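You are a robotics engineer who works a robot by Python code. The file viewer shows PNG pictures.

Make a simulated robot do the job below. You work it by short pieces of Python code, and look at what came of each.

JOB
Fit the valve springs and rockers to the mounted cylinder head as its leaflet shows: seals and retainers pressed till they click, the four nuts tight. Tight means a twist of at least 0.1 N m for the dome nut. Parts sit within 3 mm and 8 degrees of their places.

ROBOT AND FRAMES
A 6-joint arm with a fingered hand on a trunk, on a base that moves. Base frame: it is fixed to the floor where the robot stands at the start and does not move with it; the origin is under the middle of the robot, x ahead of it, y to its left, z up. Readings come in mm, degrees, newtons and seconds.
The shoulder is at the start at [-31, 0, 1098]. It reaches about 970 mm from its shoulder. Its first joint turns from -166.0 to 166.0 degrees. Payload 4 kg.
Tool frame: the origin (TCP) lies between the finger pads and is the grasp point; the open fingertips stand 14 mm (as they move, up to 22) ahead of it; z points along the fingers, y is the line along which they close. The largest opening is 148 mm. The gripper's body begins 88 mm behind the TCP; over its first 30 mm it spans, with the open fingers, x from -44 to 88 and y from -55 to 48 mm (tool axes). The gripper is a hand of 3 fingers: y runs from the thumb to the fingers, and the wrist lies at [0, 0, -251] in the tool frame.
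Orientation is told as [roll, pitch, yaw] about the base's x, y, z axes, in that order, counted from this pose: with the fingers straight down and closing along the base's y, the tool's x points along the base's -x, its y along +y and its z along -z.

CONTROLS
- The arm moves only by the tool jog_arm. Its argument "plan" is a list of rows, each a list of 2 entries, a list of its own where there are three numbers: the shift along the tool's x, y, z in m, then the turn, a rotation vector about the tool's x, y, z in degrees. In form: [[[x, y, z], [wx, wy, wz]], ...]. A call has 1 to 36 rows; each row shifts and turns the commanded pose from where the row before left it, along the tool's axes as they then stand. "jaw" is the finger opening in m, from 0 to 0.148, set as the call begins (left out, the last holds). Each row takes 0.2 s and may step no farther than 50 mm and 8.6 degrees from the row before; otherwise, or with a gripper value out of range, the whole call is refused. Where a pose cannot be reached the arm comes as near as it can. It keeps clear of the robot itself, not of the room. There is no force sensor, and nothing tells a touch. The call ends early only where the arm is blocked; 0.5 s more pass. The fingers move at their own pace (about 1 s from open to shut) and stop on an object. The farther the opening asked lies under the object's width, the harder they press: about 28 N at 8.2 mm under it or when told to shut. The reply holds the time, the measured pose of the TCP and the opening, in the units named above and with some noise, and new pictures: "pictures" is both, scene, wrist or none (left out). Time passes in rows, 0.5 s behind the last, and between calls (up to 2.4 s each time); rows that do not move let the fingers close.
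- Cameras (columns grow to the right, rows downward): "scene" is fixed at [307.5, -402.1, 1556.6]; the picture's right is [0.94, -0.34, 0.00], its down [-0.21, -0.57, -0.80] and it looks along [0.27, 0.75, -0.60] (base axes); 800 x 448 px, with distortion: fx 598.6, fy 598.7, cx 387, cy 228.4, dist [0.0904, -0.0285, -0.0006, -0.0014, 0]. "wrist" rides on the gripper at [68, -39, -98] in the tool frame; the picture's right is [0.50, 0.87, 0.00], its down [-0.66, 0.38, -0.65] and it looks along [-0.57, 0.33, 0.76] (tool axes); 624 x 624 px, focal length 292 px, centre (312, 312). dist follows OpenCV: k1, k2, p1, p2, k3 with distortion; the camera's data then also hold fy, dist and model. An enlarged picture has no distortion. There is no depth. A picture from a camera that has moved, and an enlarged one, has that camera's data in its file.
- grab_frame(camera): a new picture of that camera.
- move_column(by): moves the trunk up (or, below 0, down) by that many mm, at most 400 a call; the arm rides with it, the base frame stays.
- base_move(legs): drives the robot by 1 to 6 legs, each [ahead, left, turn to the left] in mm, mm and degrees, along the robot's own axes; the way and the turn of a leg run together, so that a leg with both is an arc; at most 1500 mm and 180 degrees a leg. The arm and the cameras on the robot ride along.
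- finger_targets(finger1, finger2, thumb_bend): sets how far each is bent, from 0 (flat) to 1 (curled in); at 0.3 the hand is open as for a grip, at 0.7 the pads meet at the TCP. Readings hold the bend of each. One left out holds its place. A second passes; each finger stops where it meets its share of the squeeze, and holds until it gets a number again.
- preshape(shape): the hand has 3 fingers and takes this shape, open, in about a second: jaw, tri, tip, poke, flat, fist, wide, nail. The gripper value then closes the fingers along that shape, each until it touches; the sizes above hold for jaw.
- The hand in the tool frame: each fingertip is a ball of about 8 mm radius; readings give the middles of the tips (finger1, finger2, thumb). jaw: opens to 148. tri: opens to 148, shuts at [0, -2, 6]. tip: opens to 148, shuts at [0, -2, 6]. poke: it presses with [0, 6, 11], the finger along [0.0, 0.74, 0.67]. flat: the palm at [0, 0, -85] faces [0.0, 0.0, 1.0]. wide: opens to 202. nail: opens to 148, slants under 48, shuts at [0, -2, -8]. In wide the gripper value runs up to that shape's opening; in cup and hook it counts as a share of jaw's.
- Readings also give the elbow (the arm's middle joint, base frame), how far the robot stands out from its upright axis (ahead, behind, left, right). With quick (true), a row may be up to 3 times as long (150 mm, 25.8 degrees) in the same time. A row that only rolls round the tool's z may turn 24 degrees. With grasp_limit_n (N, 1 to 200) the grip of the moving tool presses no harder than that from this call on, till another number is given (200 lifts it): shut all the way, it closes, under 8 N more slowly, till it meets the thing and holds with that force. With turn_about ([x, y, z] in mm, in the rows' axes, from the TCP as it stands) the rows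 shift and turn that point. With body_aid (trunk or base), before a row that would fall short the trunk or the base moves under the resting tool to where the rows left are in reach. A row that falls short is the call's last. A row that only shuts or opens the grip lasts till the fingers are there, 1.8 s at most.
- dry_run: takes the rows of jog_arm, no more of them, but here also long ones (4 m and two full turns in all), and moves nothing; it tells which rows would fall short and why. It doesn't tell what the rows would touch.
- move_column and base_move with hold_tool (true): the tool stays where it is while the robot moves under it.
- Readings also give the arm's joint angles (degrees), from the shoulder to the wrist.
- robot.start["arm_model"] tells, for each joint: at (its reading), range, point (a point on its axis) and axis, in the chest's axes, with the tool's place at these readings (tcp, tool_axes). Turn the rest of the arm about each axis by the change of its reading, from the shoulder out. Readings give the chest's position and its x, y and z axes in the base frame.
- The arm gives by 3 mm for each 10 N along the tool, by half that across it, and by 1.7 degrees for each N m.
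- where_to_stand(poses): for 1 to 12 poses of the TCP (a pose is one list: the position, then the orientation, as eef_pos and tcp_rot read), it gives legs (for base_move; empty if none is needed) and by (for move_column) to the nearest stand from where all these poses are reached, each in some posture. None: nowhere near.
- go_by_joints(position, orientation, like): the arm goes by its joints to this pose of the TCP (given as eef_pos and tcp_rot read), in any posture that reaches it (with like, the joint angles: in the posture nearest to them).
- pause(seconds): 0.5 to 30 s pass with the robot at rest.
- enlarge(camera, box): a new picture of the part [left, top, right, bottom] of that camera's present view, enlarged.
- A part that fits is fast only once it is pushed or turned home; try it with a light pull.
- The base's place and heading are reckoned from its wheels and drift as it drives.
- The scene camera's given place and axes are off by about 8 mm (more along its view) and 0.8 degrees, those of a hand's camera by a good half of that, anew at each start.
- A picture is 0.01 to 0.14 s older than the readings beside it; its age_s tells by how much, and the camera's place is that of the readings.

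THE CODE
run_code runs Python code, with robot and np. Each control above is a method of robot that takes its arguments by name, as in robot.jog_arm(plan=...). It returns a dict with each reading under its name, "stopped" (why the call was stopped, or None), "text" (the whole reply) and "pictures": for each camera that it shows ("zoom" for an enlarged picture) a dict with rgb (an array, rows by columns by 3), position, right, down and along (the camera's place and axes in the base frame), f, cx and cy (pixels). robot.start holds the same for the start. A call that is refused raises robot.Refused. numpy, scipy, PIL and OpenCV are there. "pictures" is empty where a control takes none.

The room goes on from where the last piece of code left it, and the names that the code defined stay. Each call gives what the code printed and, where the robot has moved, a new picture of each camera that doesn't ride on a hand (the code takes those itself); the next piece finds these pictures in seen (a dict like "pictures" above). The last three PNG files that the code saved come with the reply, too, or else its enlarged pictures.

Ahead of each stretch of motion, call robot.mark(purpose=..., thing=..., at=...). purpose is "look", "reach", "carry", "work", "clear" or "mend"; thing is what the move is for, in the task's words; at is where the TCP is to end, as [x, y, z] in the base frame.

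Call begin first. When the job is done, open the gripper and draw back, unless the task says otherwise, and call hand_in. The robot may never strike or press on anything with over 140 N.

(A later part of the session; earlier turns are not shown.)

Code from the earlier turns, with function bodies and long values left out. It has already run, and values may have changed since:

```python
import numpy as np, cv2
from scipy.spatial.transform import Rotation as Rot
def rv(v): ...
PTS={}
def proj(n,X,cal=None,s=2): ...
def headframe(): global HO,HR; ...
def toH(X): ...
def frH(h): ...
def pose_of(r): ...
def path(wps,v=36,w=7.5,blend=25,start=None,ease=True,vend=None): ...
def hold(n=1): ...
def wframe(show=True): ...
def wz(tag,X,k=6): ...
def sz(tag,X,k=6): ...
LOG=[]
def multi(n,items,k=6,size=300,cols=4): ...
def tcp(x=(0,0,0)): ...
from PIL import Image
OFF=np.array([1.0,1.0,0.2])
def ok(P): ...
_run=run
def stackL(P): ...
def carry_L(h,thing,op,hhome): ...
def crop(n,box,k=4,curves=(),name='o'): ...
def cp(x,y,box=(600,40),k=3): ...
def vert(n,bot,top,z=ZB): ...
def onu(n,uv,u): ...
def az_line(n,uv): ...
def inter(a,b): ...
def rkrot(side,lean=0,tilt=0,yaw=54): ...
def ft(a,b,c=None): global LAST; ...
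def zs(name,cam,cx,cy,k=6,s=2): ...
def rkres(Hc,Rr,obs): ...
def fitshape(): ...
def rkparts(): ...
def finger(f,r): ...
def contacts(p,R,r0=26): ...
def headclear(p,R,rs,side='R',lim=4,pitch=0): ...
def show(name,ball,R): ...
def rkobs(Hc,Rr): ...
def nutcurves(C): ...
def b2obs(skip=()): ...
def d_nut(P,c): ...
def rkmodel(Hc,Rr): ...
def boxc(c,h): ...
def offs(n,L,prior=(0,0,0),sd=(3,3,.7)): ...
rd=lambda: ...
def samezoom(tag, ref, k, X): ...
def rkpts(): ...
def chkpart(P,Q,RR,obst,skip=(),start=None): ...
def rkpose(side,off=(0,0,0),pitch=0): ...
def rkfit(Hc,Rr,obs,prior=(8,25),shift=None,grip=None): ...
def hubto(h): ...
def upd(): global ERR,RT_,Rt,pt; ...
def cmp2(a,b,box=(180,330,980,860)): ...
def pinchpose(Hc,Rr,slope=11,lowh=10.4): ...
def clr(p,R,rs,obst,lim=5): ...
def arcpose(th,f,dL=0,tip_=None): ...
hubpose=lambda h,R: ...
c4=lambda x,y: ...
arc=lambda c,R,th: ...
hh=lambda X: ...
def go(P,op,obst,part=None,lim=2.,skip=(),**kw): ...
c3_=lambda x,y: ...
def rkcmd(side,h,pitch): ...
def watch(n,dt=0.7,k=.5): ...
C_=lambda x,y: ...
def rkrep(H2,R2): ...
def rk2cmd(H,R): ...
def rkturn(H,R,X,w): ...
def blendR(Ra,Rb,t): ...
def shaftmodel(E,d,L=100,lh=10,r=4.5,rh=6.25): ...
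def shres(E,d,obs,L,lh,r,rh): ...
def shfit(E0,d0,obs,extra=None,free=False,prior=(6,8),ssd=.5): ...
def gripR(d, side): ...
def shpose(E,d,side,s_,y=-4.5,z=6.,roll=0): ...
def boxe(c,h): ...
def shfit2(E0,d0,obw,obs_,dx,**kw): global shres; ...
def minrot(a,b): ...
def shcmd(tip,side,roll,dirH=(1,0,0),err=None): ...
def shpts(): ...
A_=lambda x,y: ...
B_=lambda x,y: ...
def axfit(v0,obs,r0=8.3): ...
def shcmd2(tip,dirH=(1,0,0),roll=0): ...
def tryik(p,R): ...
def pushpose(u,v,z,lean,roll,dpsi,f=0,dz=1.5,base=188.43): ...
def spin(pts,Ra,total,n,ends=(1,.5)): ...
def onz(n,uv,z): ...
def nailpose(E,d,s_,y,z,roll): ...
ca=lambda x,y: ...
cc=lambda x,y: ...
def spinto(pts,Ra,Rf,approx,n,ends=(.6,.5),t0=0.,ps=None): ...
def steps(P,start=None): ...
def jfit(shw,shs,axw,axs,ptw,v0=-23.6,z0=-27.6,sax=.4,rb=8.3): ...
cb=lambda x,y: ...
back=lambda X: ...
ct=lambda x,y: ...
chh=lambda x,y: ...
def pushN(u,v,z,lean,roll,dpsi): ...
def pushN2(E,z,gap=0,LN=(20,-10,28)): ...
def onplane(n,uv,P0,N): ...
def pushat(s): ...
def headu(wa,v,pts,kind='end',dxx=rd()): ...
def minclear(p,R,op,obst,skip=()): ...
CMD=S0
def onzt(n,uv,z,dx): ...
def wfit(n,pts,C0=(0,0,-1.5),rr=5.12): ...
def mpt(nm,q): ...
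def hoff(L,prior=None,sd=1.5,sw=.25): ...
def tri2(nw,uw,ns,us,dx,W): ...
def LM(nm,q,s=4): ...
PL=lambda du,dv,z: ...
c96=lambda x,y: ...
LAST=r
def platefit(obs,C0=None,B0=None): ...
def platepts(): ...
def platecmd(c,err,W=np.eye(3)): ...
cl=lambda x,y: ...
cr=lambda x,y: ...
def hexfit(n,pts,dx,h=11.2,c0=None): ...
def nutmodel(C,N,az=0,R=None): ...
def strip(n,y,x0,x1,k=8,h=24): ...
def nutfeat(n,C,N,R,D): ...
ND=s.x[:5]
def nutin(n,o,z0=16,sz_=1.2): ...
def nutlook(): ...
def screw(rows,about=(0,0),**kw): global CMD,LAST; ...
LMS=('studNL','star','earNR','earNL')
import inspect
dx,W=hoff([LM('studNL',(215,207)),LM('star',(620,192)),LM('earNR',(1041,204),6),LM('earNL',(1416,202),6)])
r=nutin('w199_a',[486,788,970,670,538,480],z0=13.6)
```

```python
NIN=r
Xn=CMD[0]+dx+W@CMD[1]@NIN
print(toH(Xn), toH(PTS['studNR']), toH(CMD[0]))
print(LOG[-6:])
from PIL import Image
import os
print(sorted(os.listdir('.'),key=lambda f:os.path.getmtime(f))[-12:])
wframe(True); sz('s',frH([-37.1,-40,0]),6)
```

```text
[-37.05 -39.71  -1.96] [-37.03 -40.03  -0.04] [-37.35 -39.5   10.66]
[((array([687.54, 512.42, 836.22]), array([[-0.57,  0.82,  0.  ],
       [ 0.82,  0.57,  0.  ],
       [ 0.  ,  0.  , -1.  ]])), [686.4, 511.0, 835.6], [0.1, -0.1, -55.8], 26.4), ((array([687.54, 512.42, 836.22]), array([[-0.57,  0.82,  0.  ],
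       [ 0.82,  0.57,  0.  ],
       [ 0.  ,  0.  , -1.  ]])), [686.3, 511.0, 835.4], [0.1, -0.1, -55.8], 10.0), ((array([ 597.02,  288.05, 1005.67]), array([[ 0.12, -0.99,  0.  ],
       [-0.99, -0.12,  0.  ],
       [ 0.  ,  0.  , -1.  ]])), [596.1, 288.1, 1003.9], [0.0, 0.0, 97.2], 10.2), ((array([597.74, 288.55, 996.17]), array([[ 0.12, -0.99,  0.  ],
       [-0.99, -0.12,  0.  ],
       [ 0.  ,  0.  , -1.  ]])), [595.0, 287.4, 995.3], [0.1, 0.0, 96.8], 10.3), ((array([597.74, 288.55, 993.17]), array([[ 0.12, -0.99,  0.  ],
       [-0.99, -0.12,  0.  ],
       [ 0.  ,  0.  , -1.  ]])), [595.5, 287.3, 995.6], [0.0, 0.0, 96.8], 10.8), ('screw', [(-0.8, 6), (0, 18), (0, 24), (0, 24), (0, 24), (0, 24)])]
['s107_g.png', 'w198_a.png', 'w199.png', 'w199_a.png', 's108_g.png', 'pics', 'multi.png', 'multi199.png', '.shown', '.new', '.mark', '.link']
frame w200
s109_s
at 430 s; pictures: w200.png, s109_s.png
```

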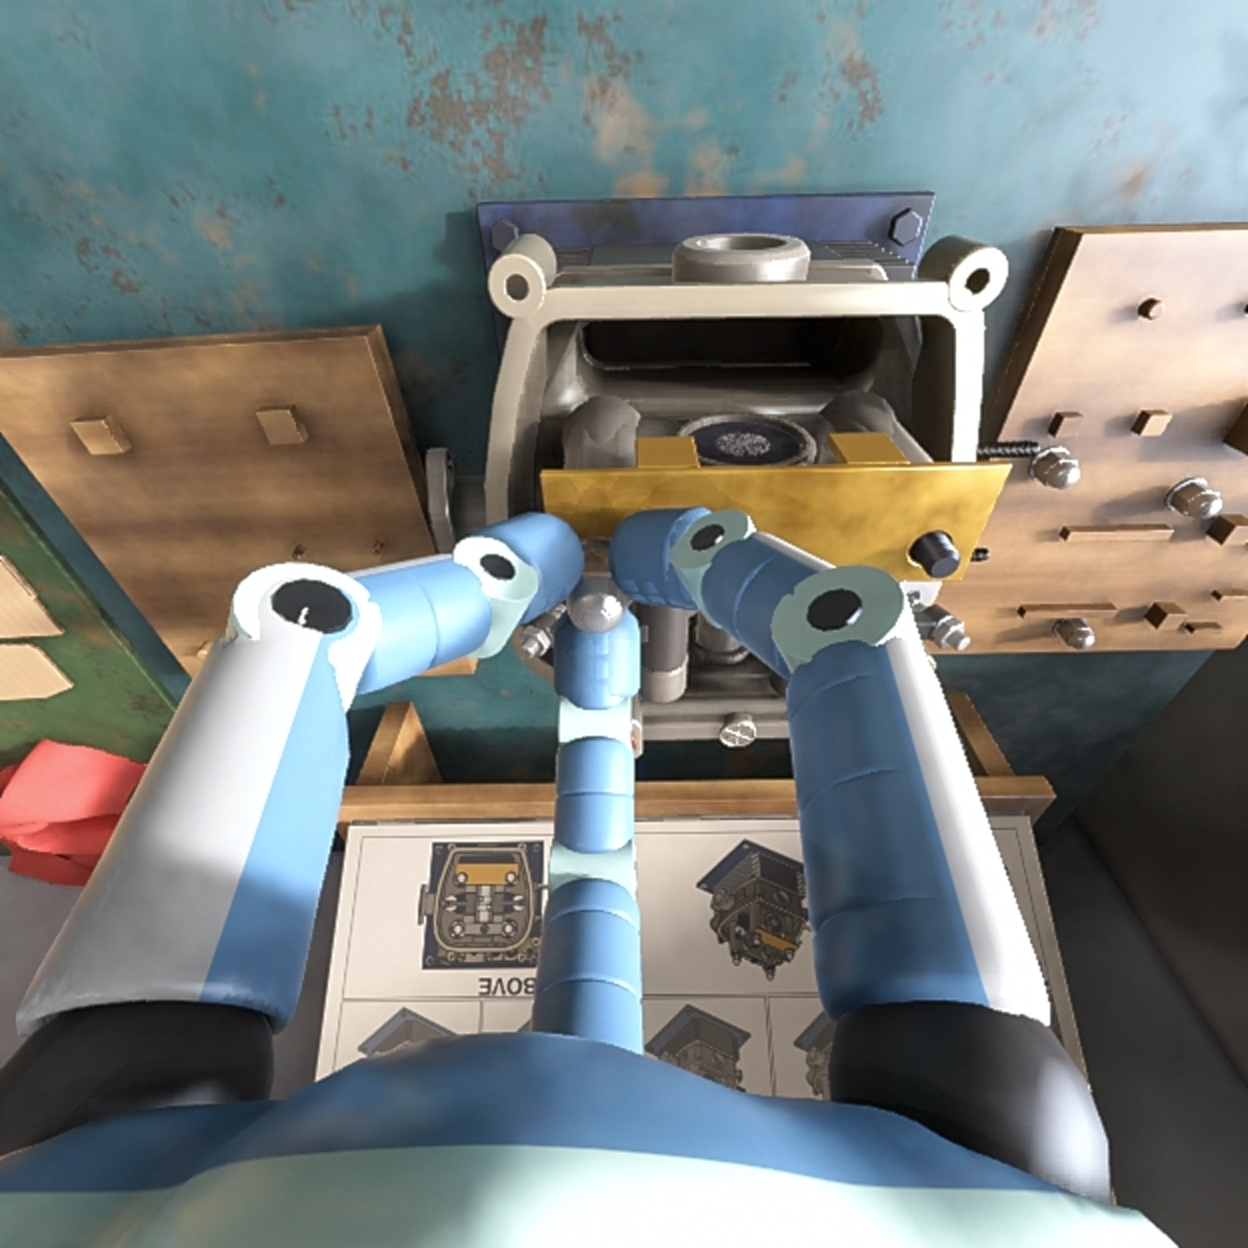

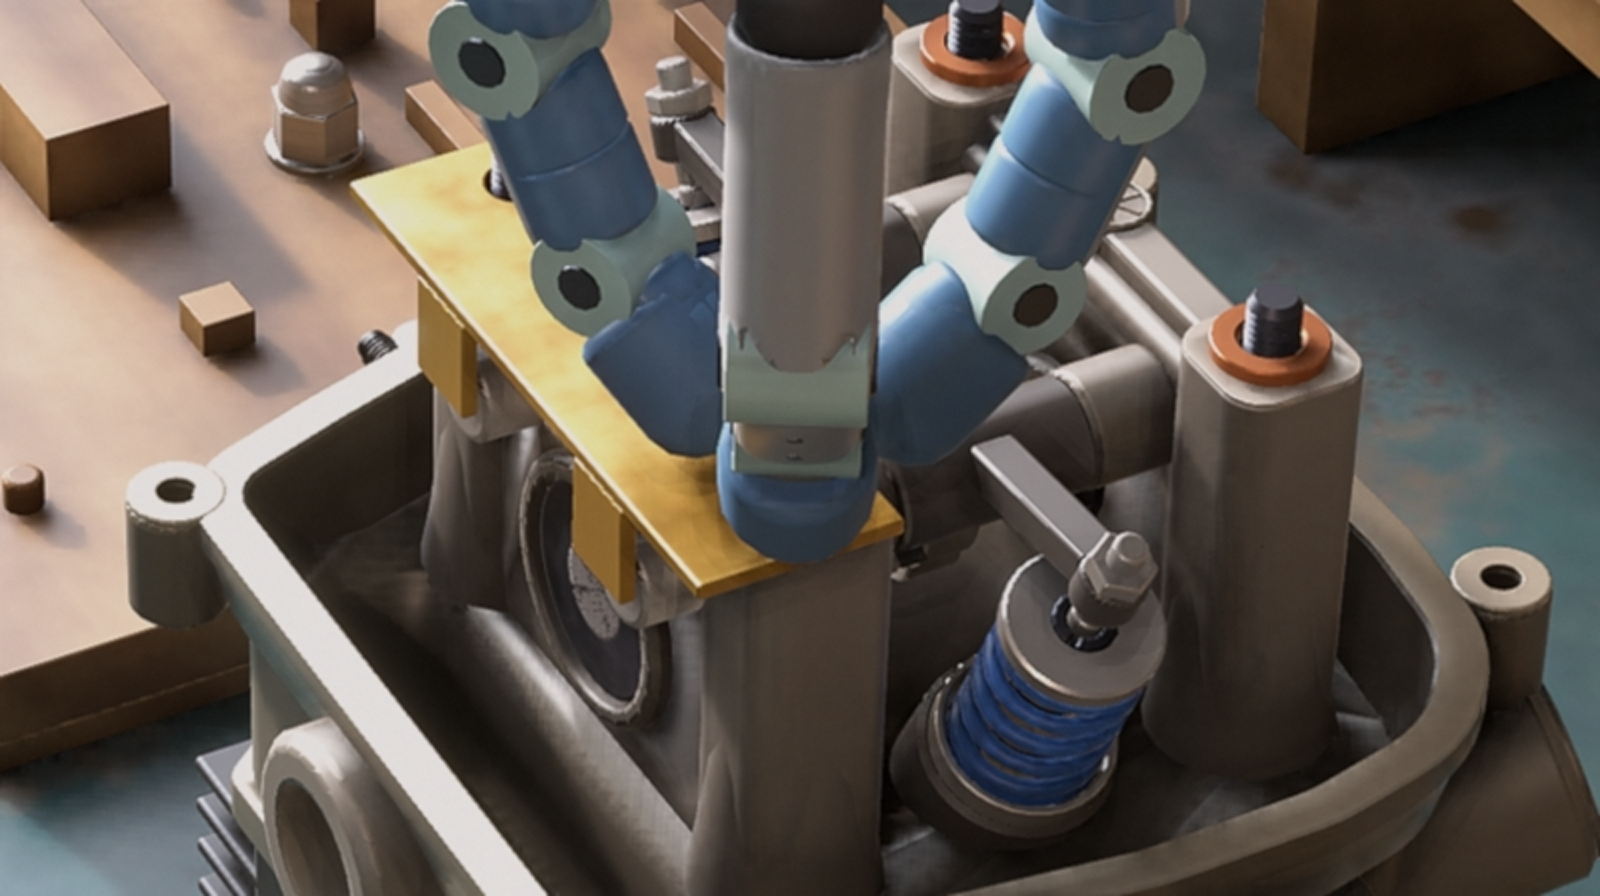

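```python
robot.mark(purpose='work',thing='first dome nut',at=CMD[0].round(1).tolist())
z0_=LAST['eef_pos'][2]
screw([(0,24)]*8+[(0,16)],about=(-.3,1.3))
print(z0_,LAST['eef_pos'],OFF)
wframe(True); wz('a',tcp([0,0,14]),5); sz('s',frH([-37.1,-40,0]),6)
```

```text
t 432.3 stopped None rd [ 0.06 -0.93 -0.97] rot err [-0.1 -0.   0.3] j7 164.7 tips [[11.0, 7.1, 4.5], [-11.3, 6.4, 4.6], [-0.1, -10.3, 4.3]]
994.6 [596.7, 287.5, 992.8] [1.  1.  0.2]
frame w201
s110_s
at 432 s; pictures: scene, w201.png, w201_a.png, s110_s.png
```

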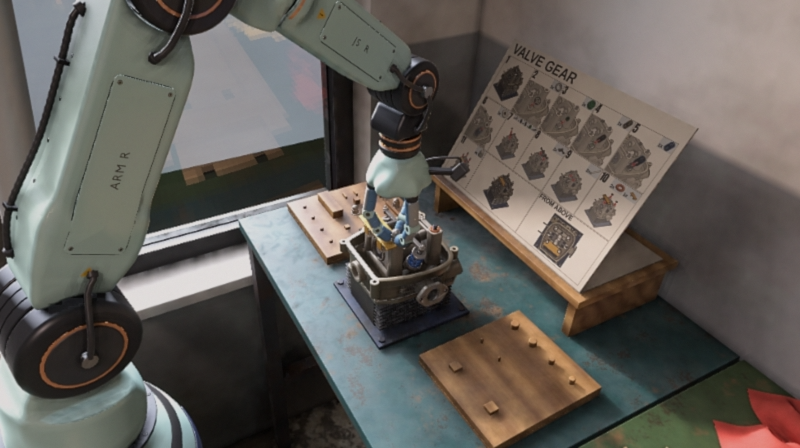

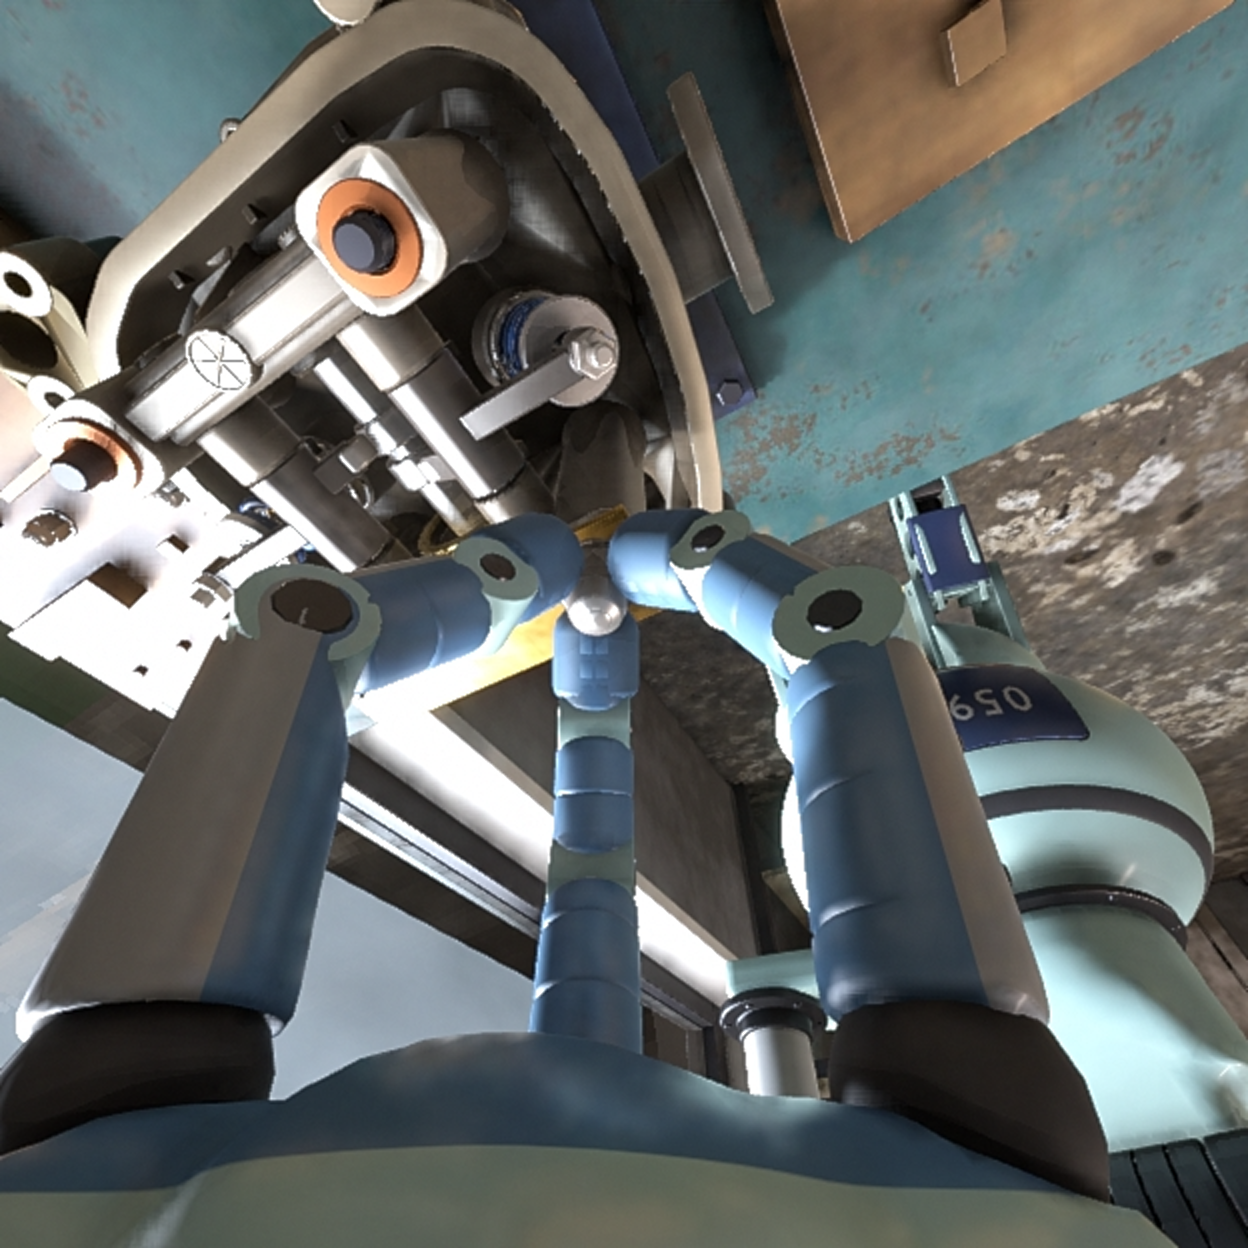

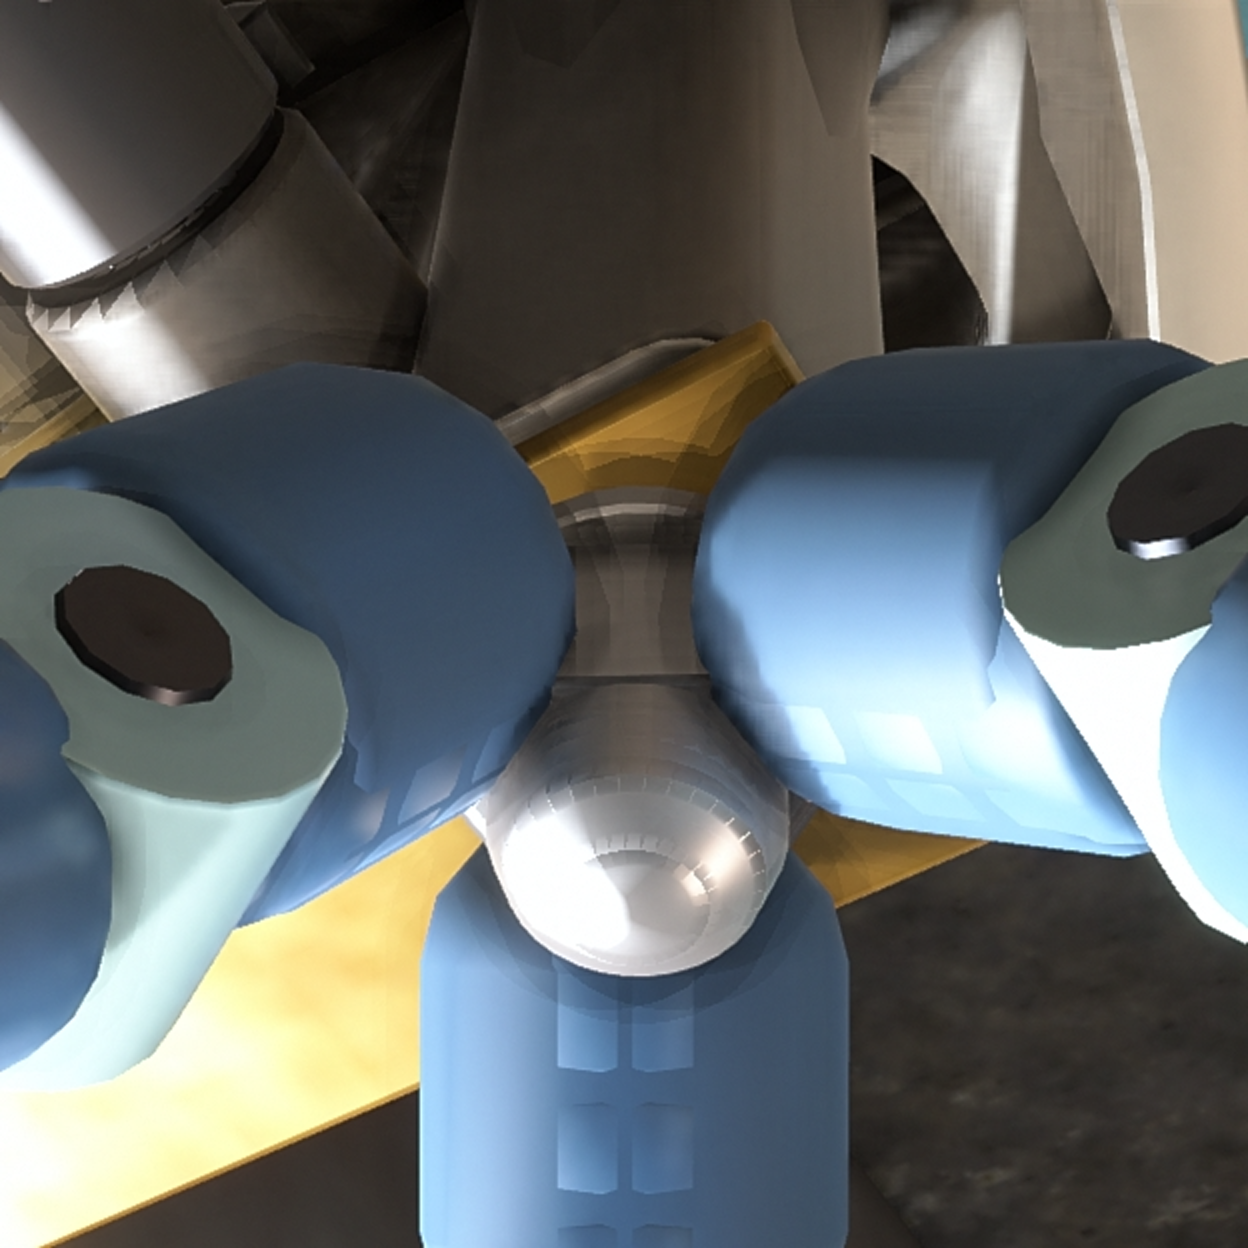

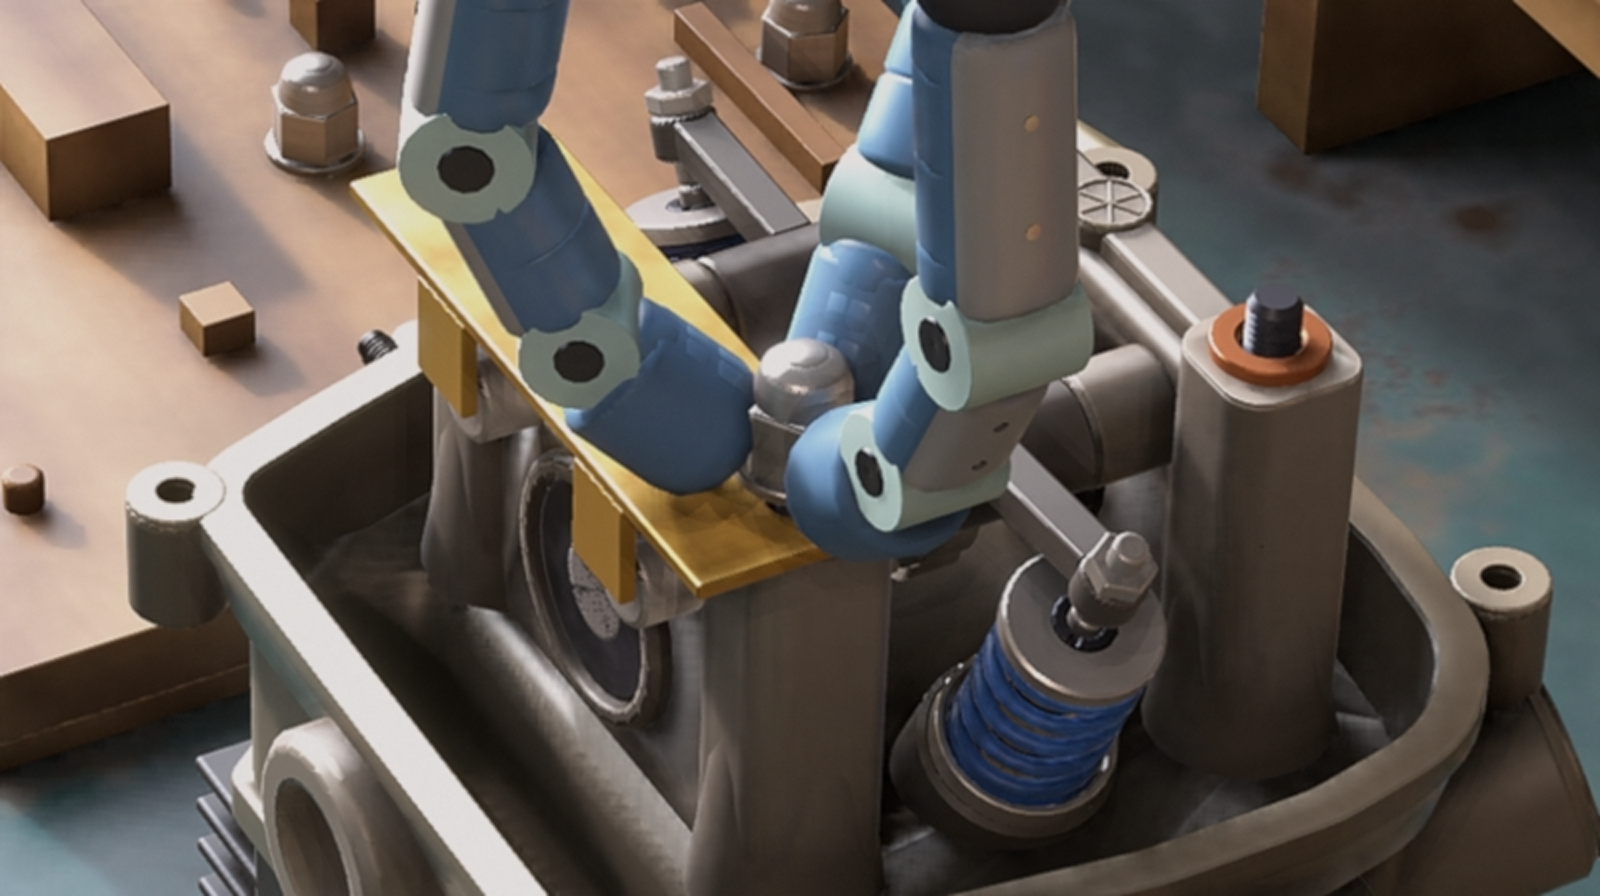

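```python
multi('wrist',[(k,PTS[k]) for k in ('studFR','star','studFL')],k=6,size=400,cols=3)
```

```text
at 432 s; pictures: multi.png
```

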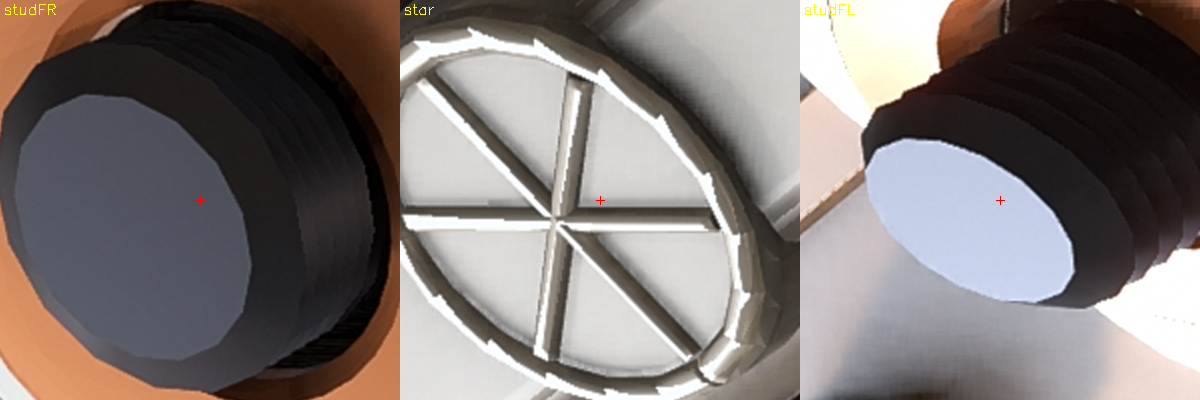

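```python
dx,W=hoff([LM('studFR',(132,227)),LM('star',(556,220)),LM('studFL',(970,221))])
NIN=nutin('w201_a',[486,790,975,674,545,487],z0=13.5)
Xn=CMD[0]+dx+W@CMD[1]@NIN; print(toH(Xn), toH(CMD[0]))
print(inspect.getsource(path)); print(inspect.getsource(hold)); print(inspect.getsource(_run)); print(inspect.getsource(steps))
print({k:LAST[k] for k in LAST if k not in('pictures',)})
```

```text
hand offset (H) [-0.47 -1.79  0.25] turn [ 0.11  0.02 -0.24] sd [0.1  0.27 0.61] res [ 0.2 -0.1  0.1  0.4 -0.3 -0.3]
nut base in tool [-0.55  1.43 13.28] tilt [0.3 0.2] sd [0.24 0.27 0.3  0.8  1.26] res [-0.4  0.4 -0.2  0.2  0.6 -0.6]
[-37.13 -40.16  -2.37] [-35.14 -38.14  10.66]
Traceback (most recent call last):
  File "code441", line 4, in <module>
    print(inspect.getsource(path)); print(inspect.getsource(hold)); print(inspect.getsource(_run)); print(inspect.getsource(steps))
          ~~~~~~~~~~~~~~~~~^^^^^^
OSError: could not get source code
at 432 s; pictures: none, as the robot has not moved
```

```python
robot.mark(purpose='work',thing='first dome nut',at=(CMD[0]+[0,0,1]).round(1).tolist())
screw([(0,0),(-1,-6)]+[(0,-24)]*12+[(0,-6)],about=(-.4,1.35),jaw=0.024)
wframe(False); wz('a',tcp([0,0,14]),5); sz('s',frH([-37.1,-40,0]),6)
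print(toH(CMD[0]))
```

```text
t 436.4 stopped None rd [-0.01  0.08 -1.57] rot err [-0.2  0.1  0.1] j7 -135.8 tips [[17.2, 10.1, 5.1], [-17.1, 10.2, 4.9], [0.6, -19.9, 6.3]]
frame w202
s111_s
[-35.53 -39.5   11.66]
at 436 s; pictures: scene, w202_a.png, s111_s.png
```

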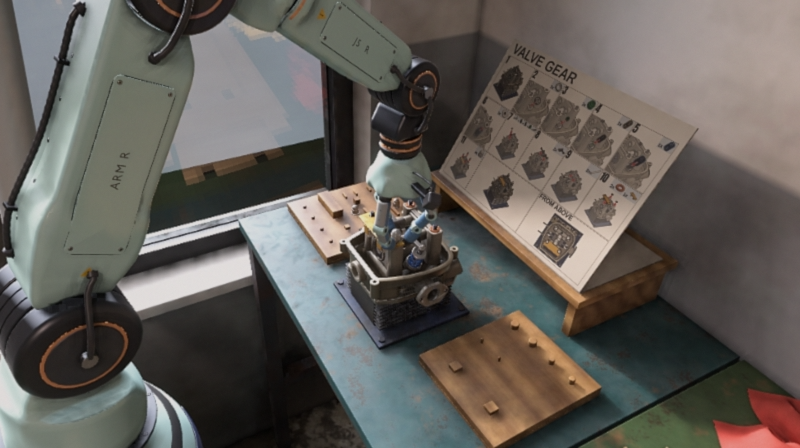

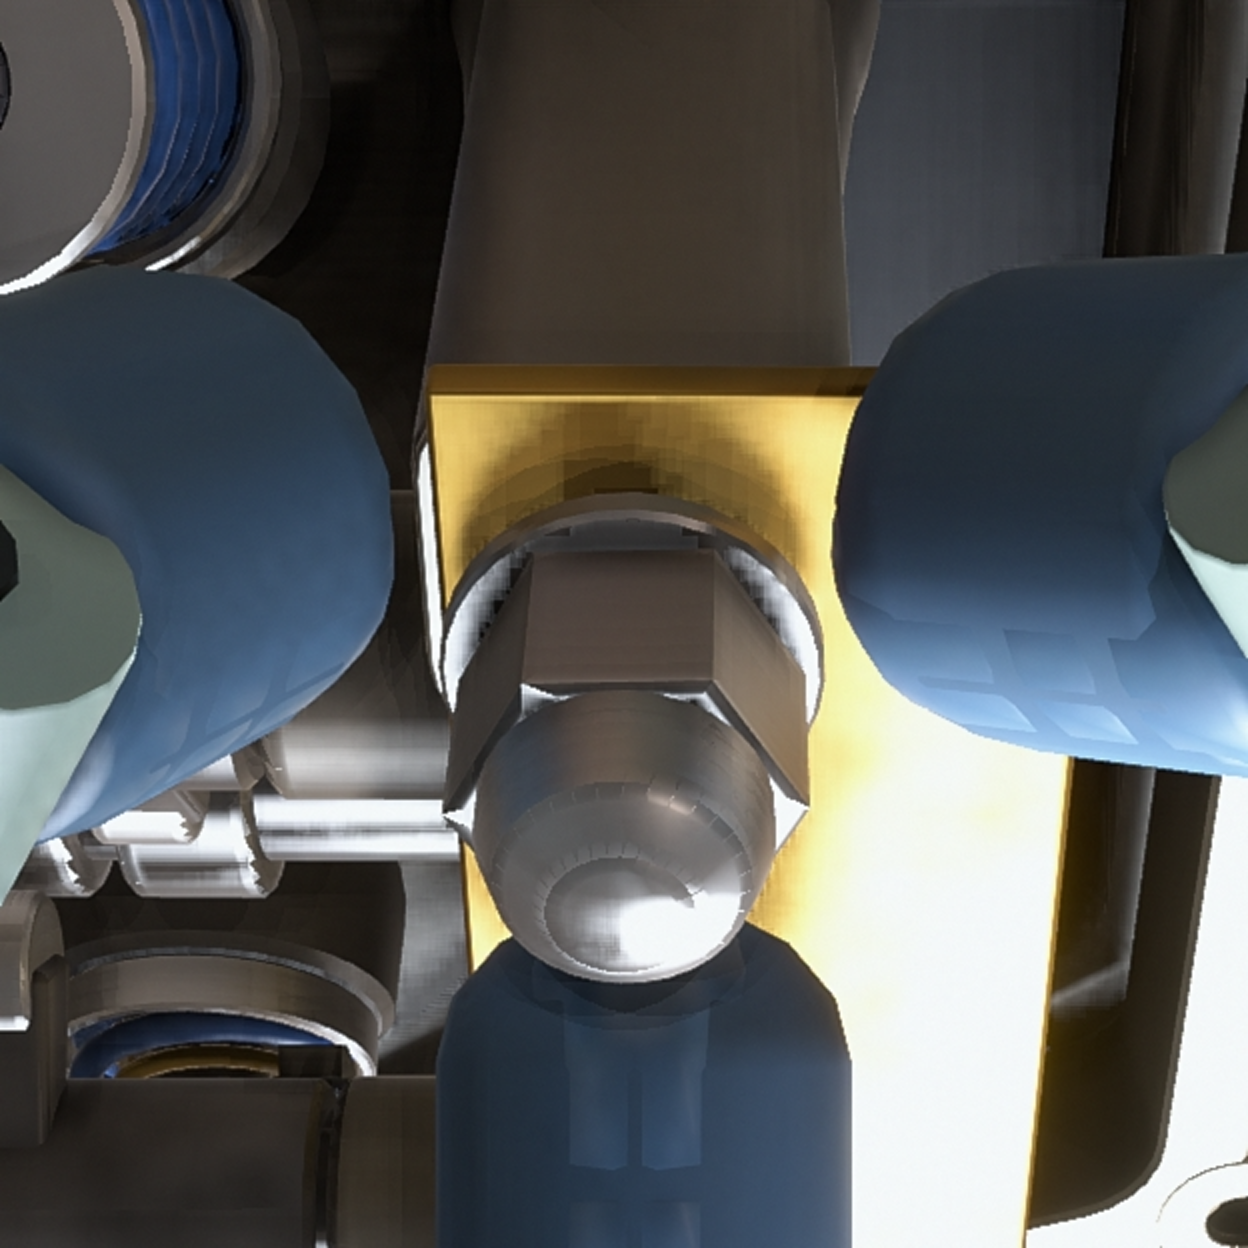

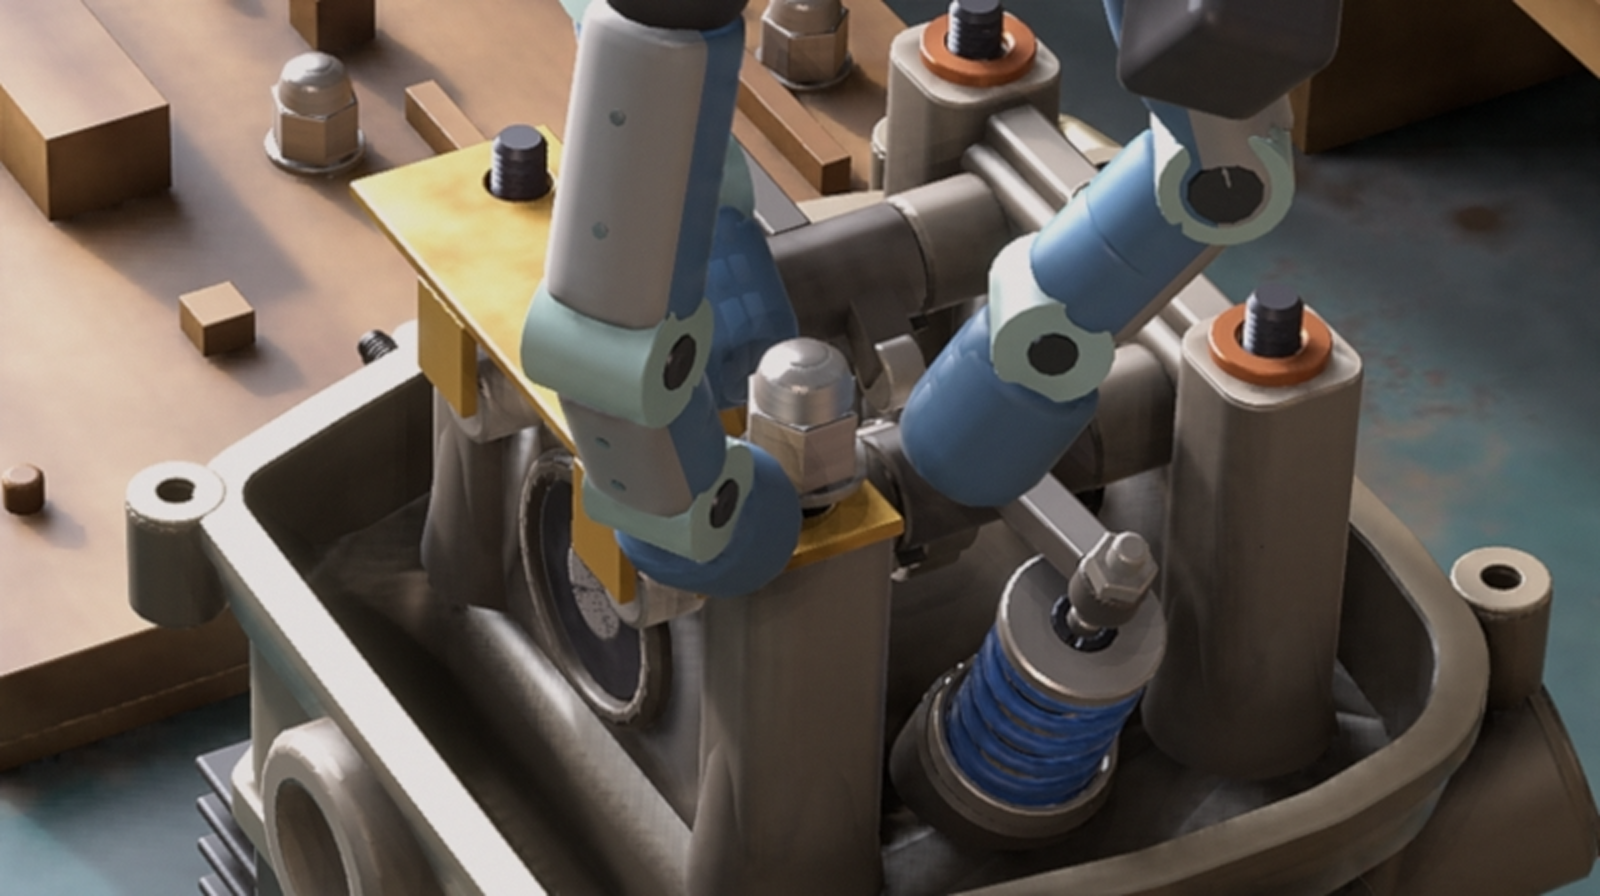

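```python
NIN=nutin('w202_a',[474,776,983,683,548,492],z0=13.5)
print(toH(CMD[0]+rd()+CMD[1]@NIN))
# scene: dome top
for z in (-8,-6,-4,-3,-2):
    print(z,proj('s111_s',frH([-37.03,-40.03,z+19.5-6.6])).round(1))
print('studs',[proj('s111_s',PTS[k]).round(1) for k in('studNL','studFR','studFL','studNR')])
print([proj('w202_a',frH([-37.03-9.14,-40.03,z])).round(0) for z in (-8,-6,-4,-2)])
crop('s111_s',(700,300,940,560),4)
```

```text
nut base in tool [-0.69  1.   12.96] tilt [-1.   0.3] sd [0.24 0.27 0.29 0.79 1.25] res [-1.3  1.3 -1.1  0.3  1.9 -1.2]
[-36.07 -38.32  -2.87]
-8 [801.7 418.9]
-6 [802.1 406.9]
-4 [802.6 394.8]
-3 [802.8 388.8]
-2 [803.1 382.7]
studs [array([519.9, 136.2]), array([1274.8,  296.4]), array([976.8,   1.4]), array([800.5, 448.4])]
[array([849., 549.]), array([850., 572.]), array([851., 596.]), array([852., 620.])]
at 436 s; pictures: o.png
```

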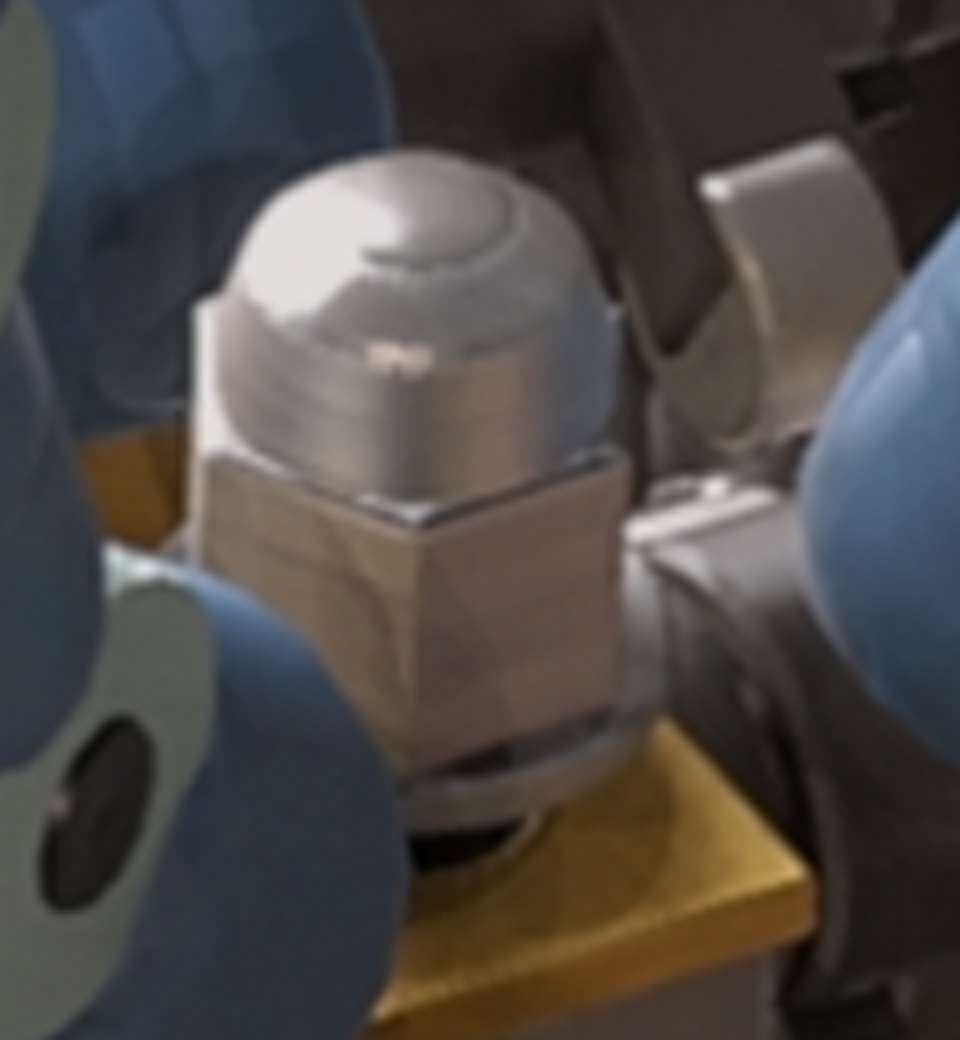

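```python
print(ND)
def ringy(n,c,r,z):
    t=np.radians(np.arange(0,360,2)); return np.array([proj(n,frH([c[0]+r*np.cos(a),c[1]+r*np.sin(a),z])) for a in t])
for z in (-8,-6,-4,-3,-2): print(z,'flange near',ringy('s111_s',(-37.03,-40.03),9.14,z)[:,1].max().round(1),'hex top corner',ringy('s111_s',(-37.03,-40.03),8.1,z+11.0)[:,1].max().round(1))
print('hole near',ringy('s111_s',(-37.03,-40.03),4.5,-8)[:,1].max(), ringy('s111_s',(-37.03,40),4.5,-8)[:,1].max())
```

```text
[ 6.63  5.85 11.4   1.57  9.14]
-8 flange near 538.5 hex top corner 468.0
-6 flange near 526.7 hex top corner 456.0
-4 flange near 514.8 hex top corner 443.9
-3 flange near 508.8 hex top corner 437.9
-2 flange near 502.8 hex top corner 431.8
hole near 516.6835877546059 201.0335335018568
at 436 s; pictures: none, as the robot has not moved
```

```python
robot.mark(purpose='work',thing='first dome nut',at=(CMD[0]-[0,0,2]).round(1).tolist())
def stroke(deg,down,about=(-.4,1.35),first=True,**kw):
    n=int(np.ceil(abs(deg)/24)); rows=([(0,0)] if first else [])+[(down/n,deg/n)]*n
    return screw(rows,about=about,quick=bool(abs(down)>0),**kw)
stroke(300,1.9,jaw=0,grasp_limit_n=10)
wframe(False); wz('a',tcp([0,0,14]),5); sz('s',frH([-37.1,-40,0]),6)
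print(toH(CMD[0]))
```

```text
t 440.5 stopped None rd [-0.14 -0.9  -0.07] rot err [ 0.  -0.1  0.2] j7 164.4 tips [[11.4, 5.8, 4.5], [-10.8, 7.4, 3.8], [0.3, -10.6, 5.5]]
frame w203
s112_s
[-35.14 -38.14   9.76]
at 440 s; pictures: scene, w203_a.png, s112_s.png
```

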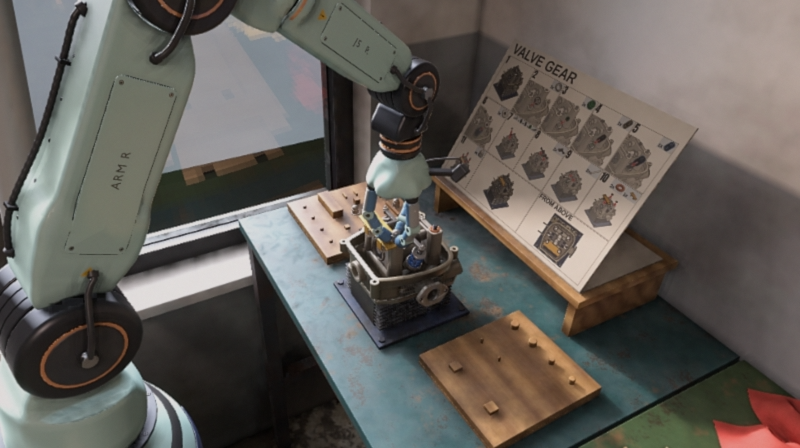

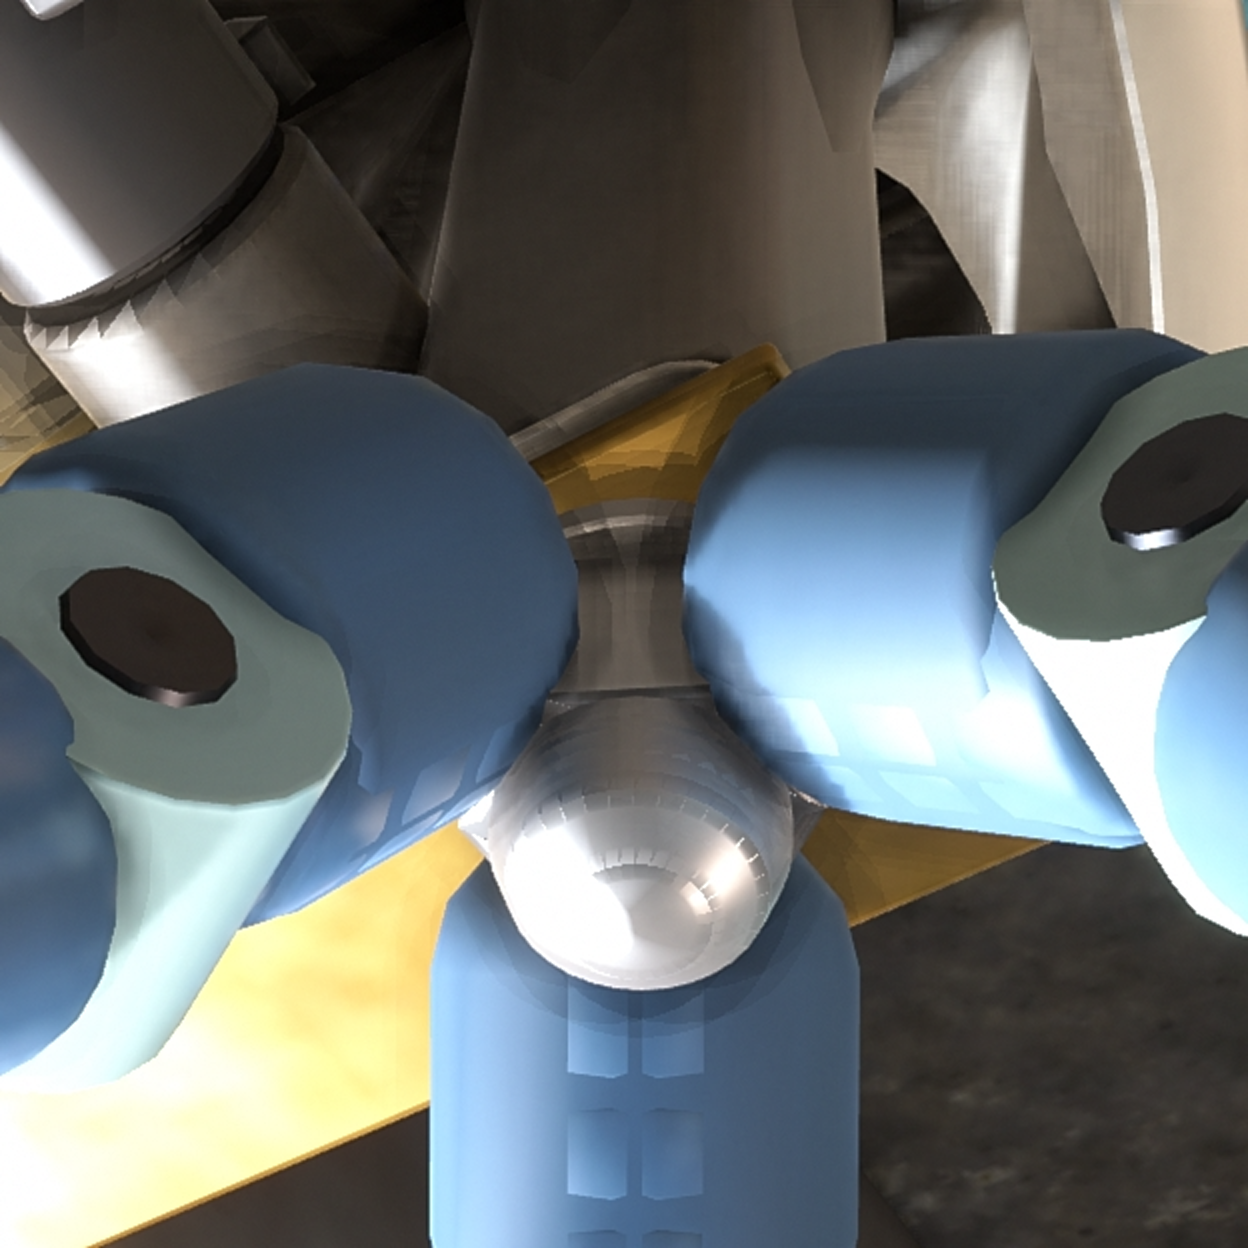

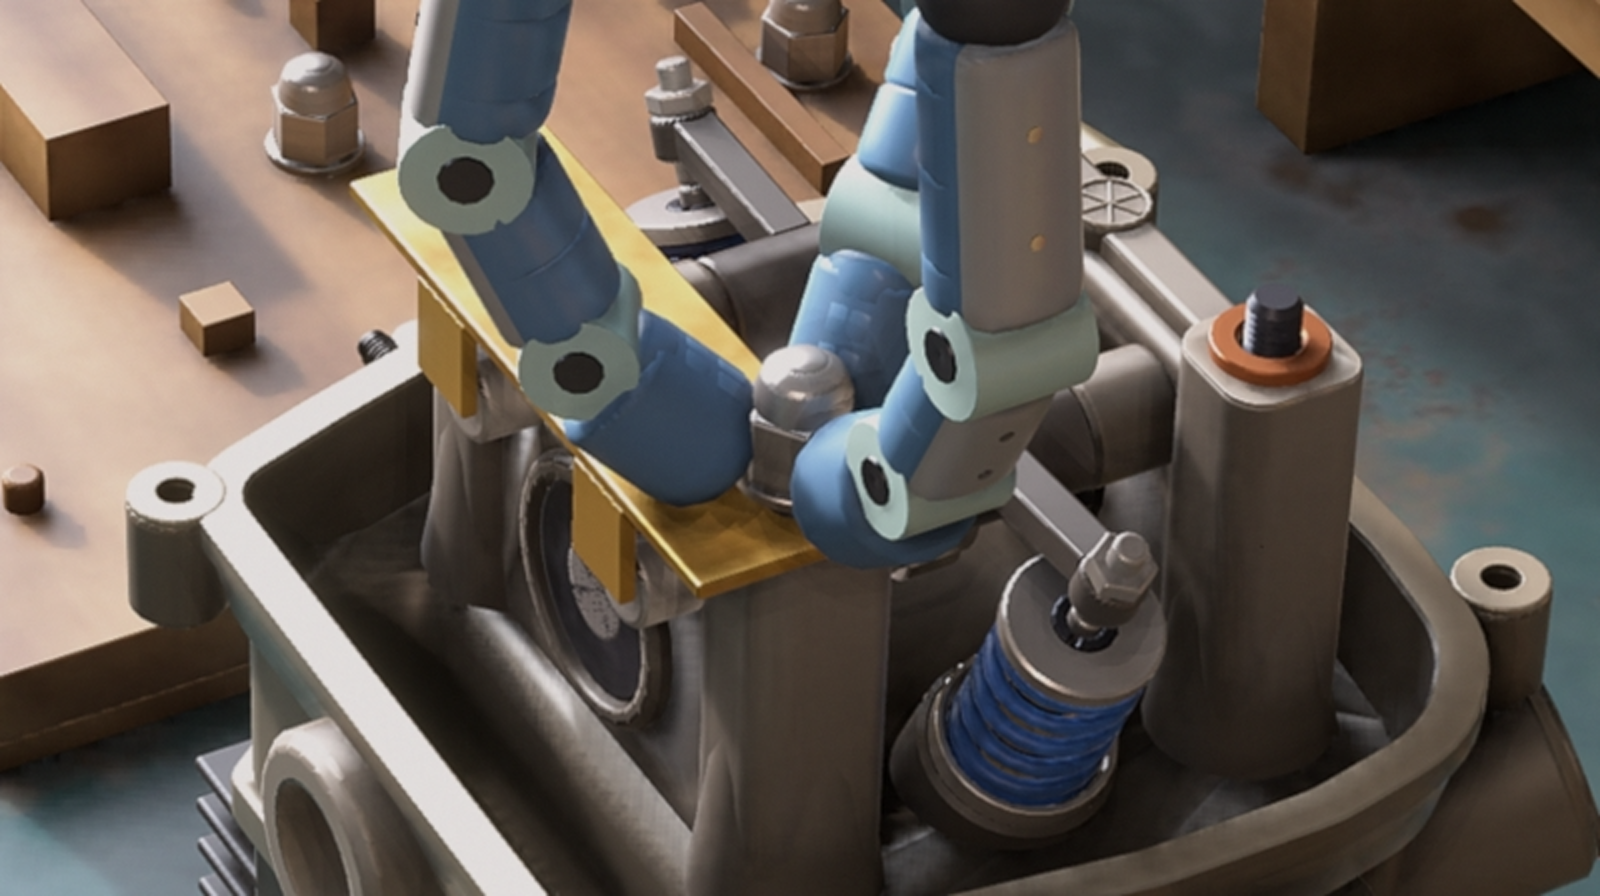

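```python
PITCH=1.25
def back(deg,rise=0,about=(-.4,1.35),op=.024):
    n=int(np.ceil(abs(deg)/24))
    return screw([(0,0)]+[(-rise/n,-deg/n)]*n,about=about,quick=bool(abs(rise)>0),jaw=op)
def fwd(deg,about=(-.4,1.35),f=10,down=None): return stroke(deg,deg/360*PITCH if down is None else down,about=about,jaw=0,grasp_limit_n=f)
robot.mark(purpose='work',thing='first dome nut',at=(CMD[0]-[0,0,1]).round(1).tolist())
back(330,2.0); fwd(330)
wframe(False); wz('a',tcp([0,0,14]),5); sz('s',frH([-37.1,-40,0]),6)
print(toH(CMD[0]))
```

```text
t 444.6 stopped None rd [-0.05  0.32 -1.27] rot err [-0.1  0.2  0.1] j7 -165.3 tips [[17.0, 10.2, 5.8], [-16.7, 10.0, 6.2], [0.8, -19.5, 5.8]]
t 448.7 stopped None rd [-0.9  -0.59 -1.12] rot err [ 0.2 -0.2  0.4] j7 164.4 tips [[9.5, 7.3, 4.4], [-11.6, 6.2, 5.9], [0.7, -11.9, 4.9]]
frame w204
s113_s
[-35.14 -38.14  10.61]
at 449 s; pictures: scene, w204_a.png, s113_s.png
```

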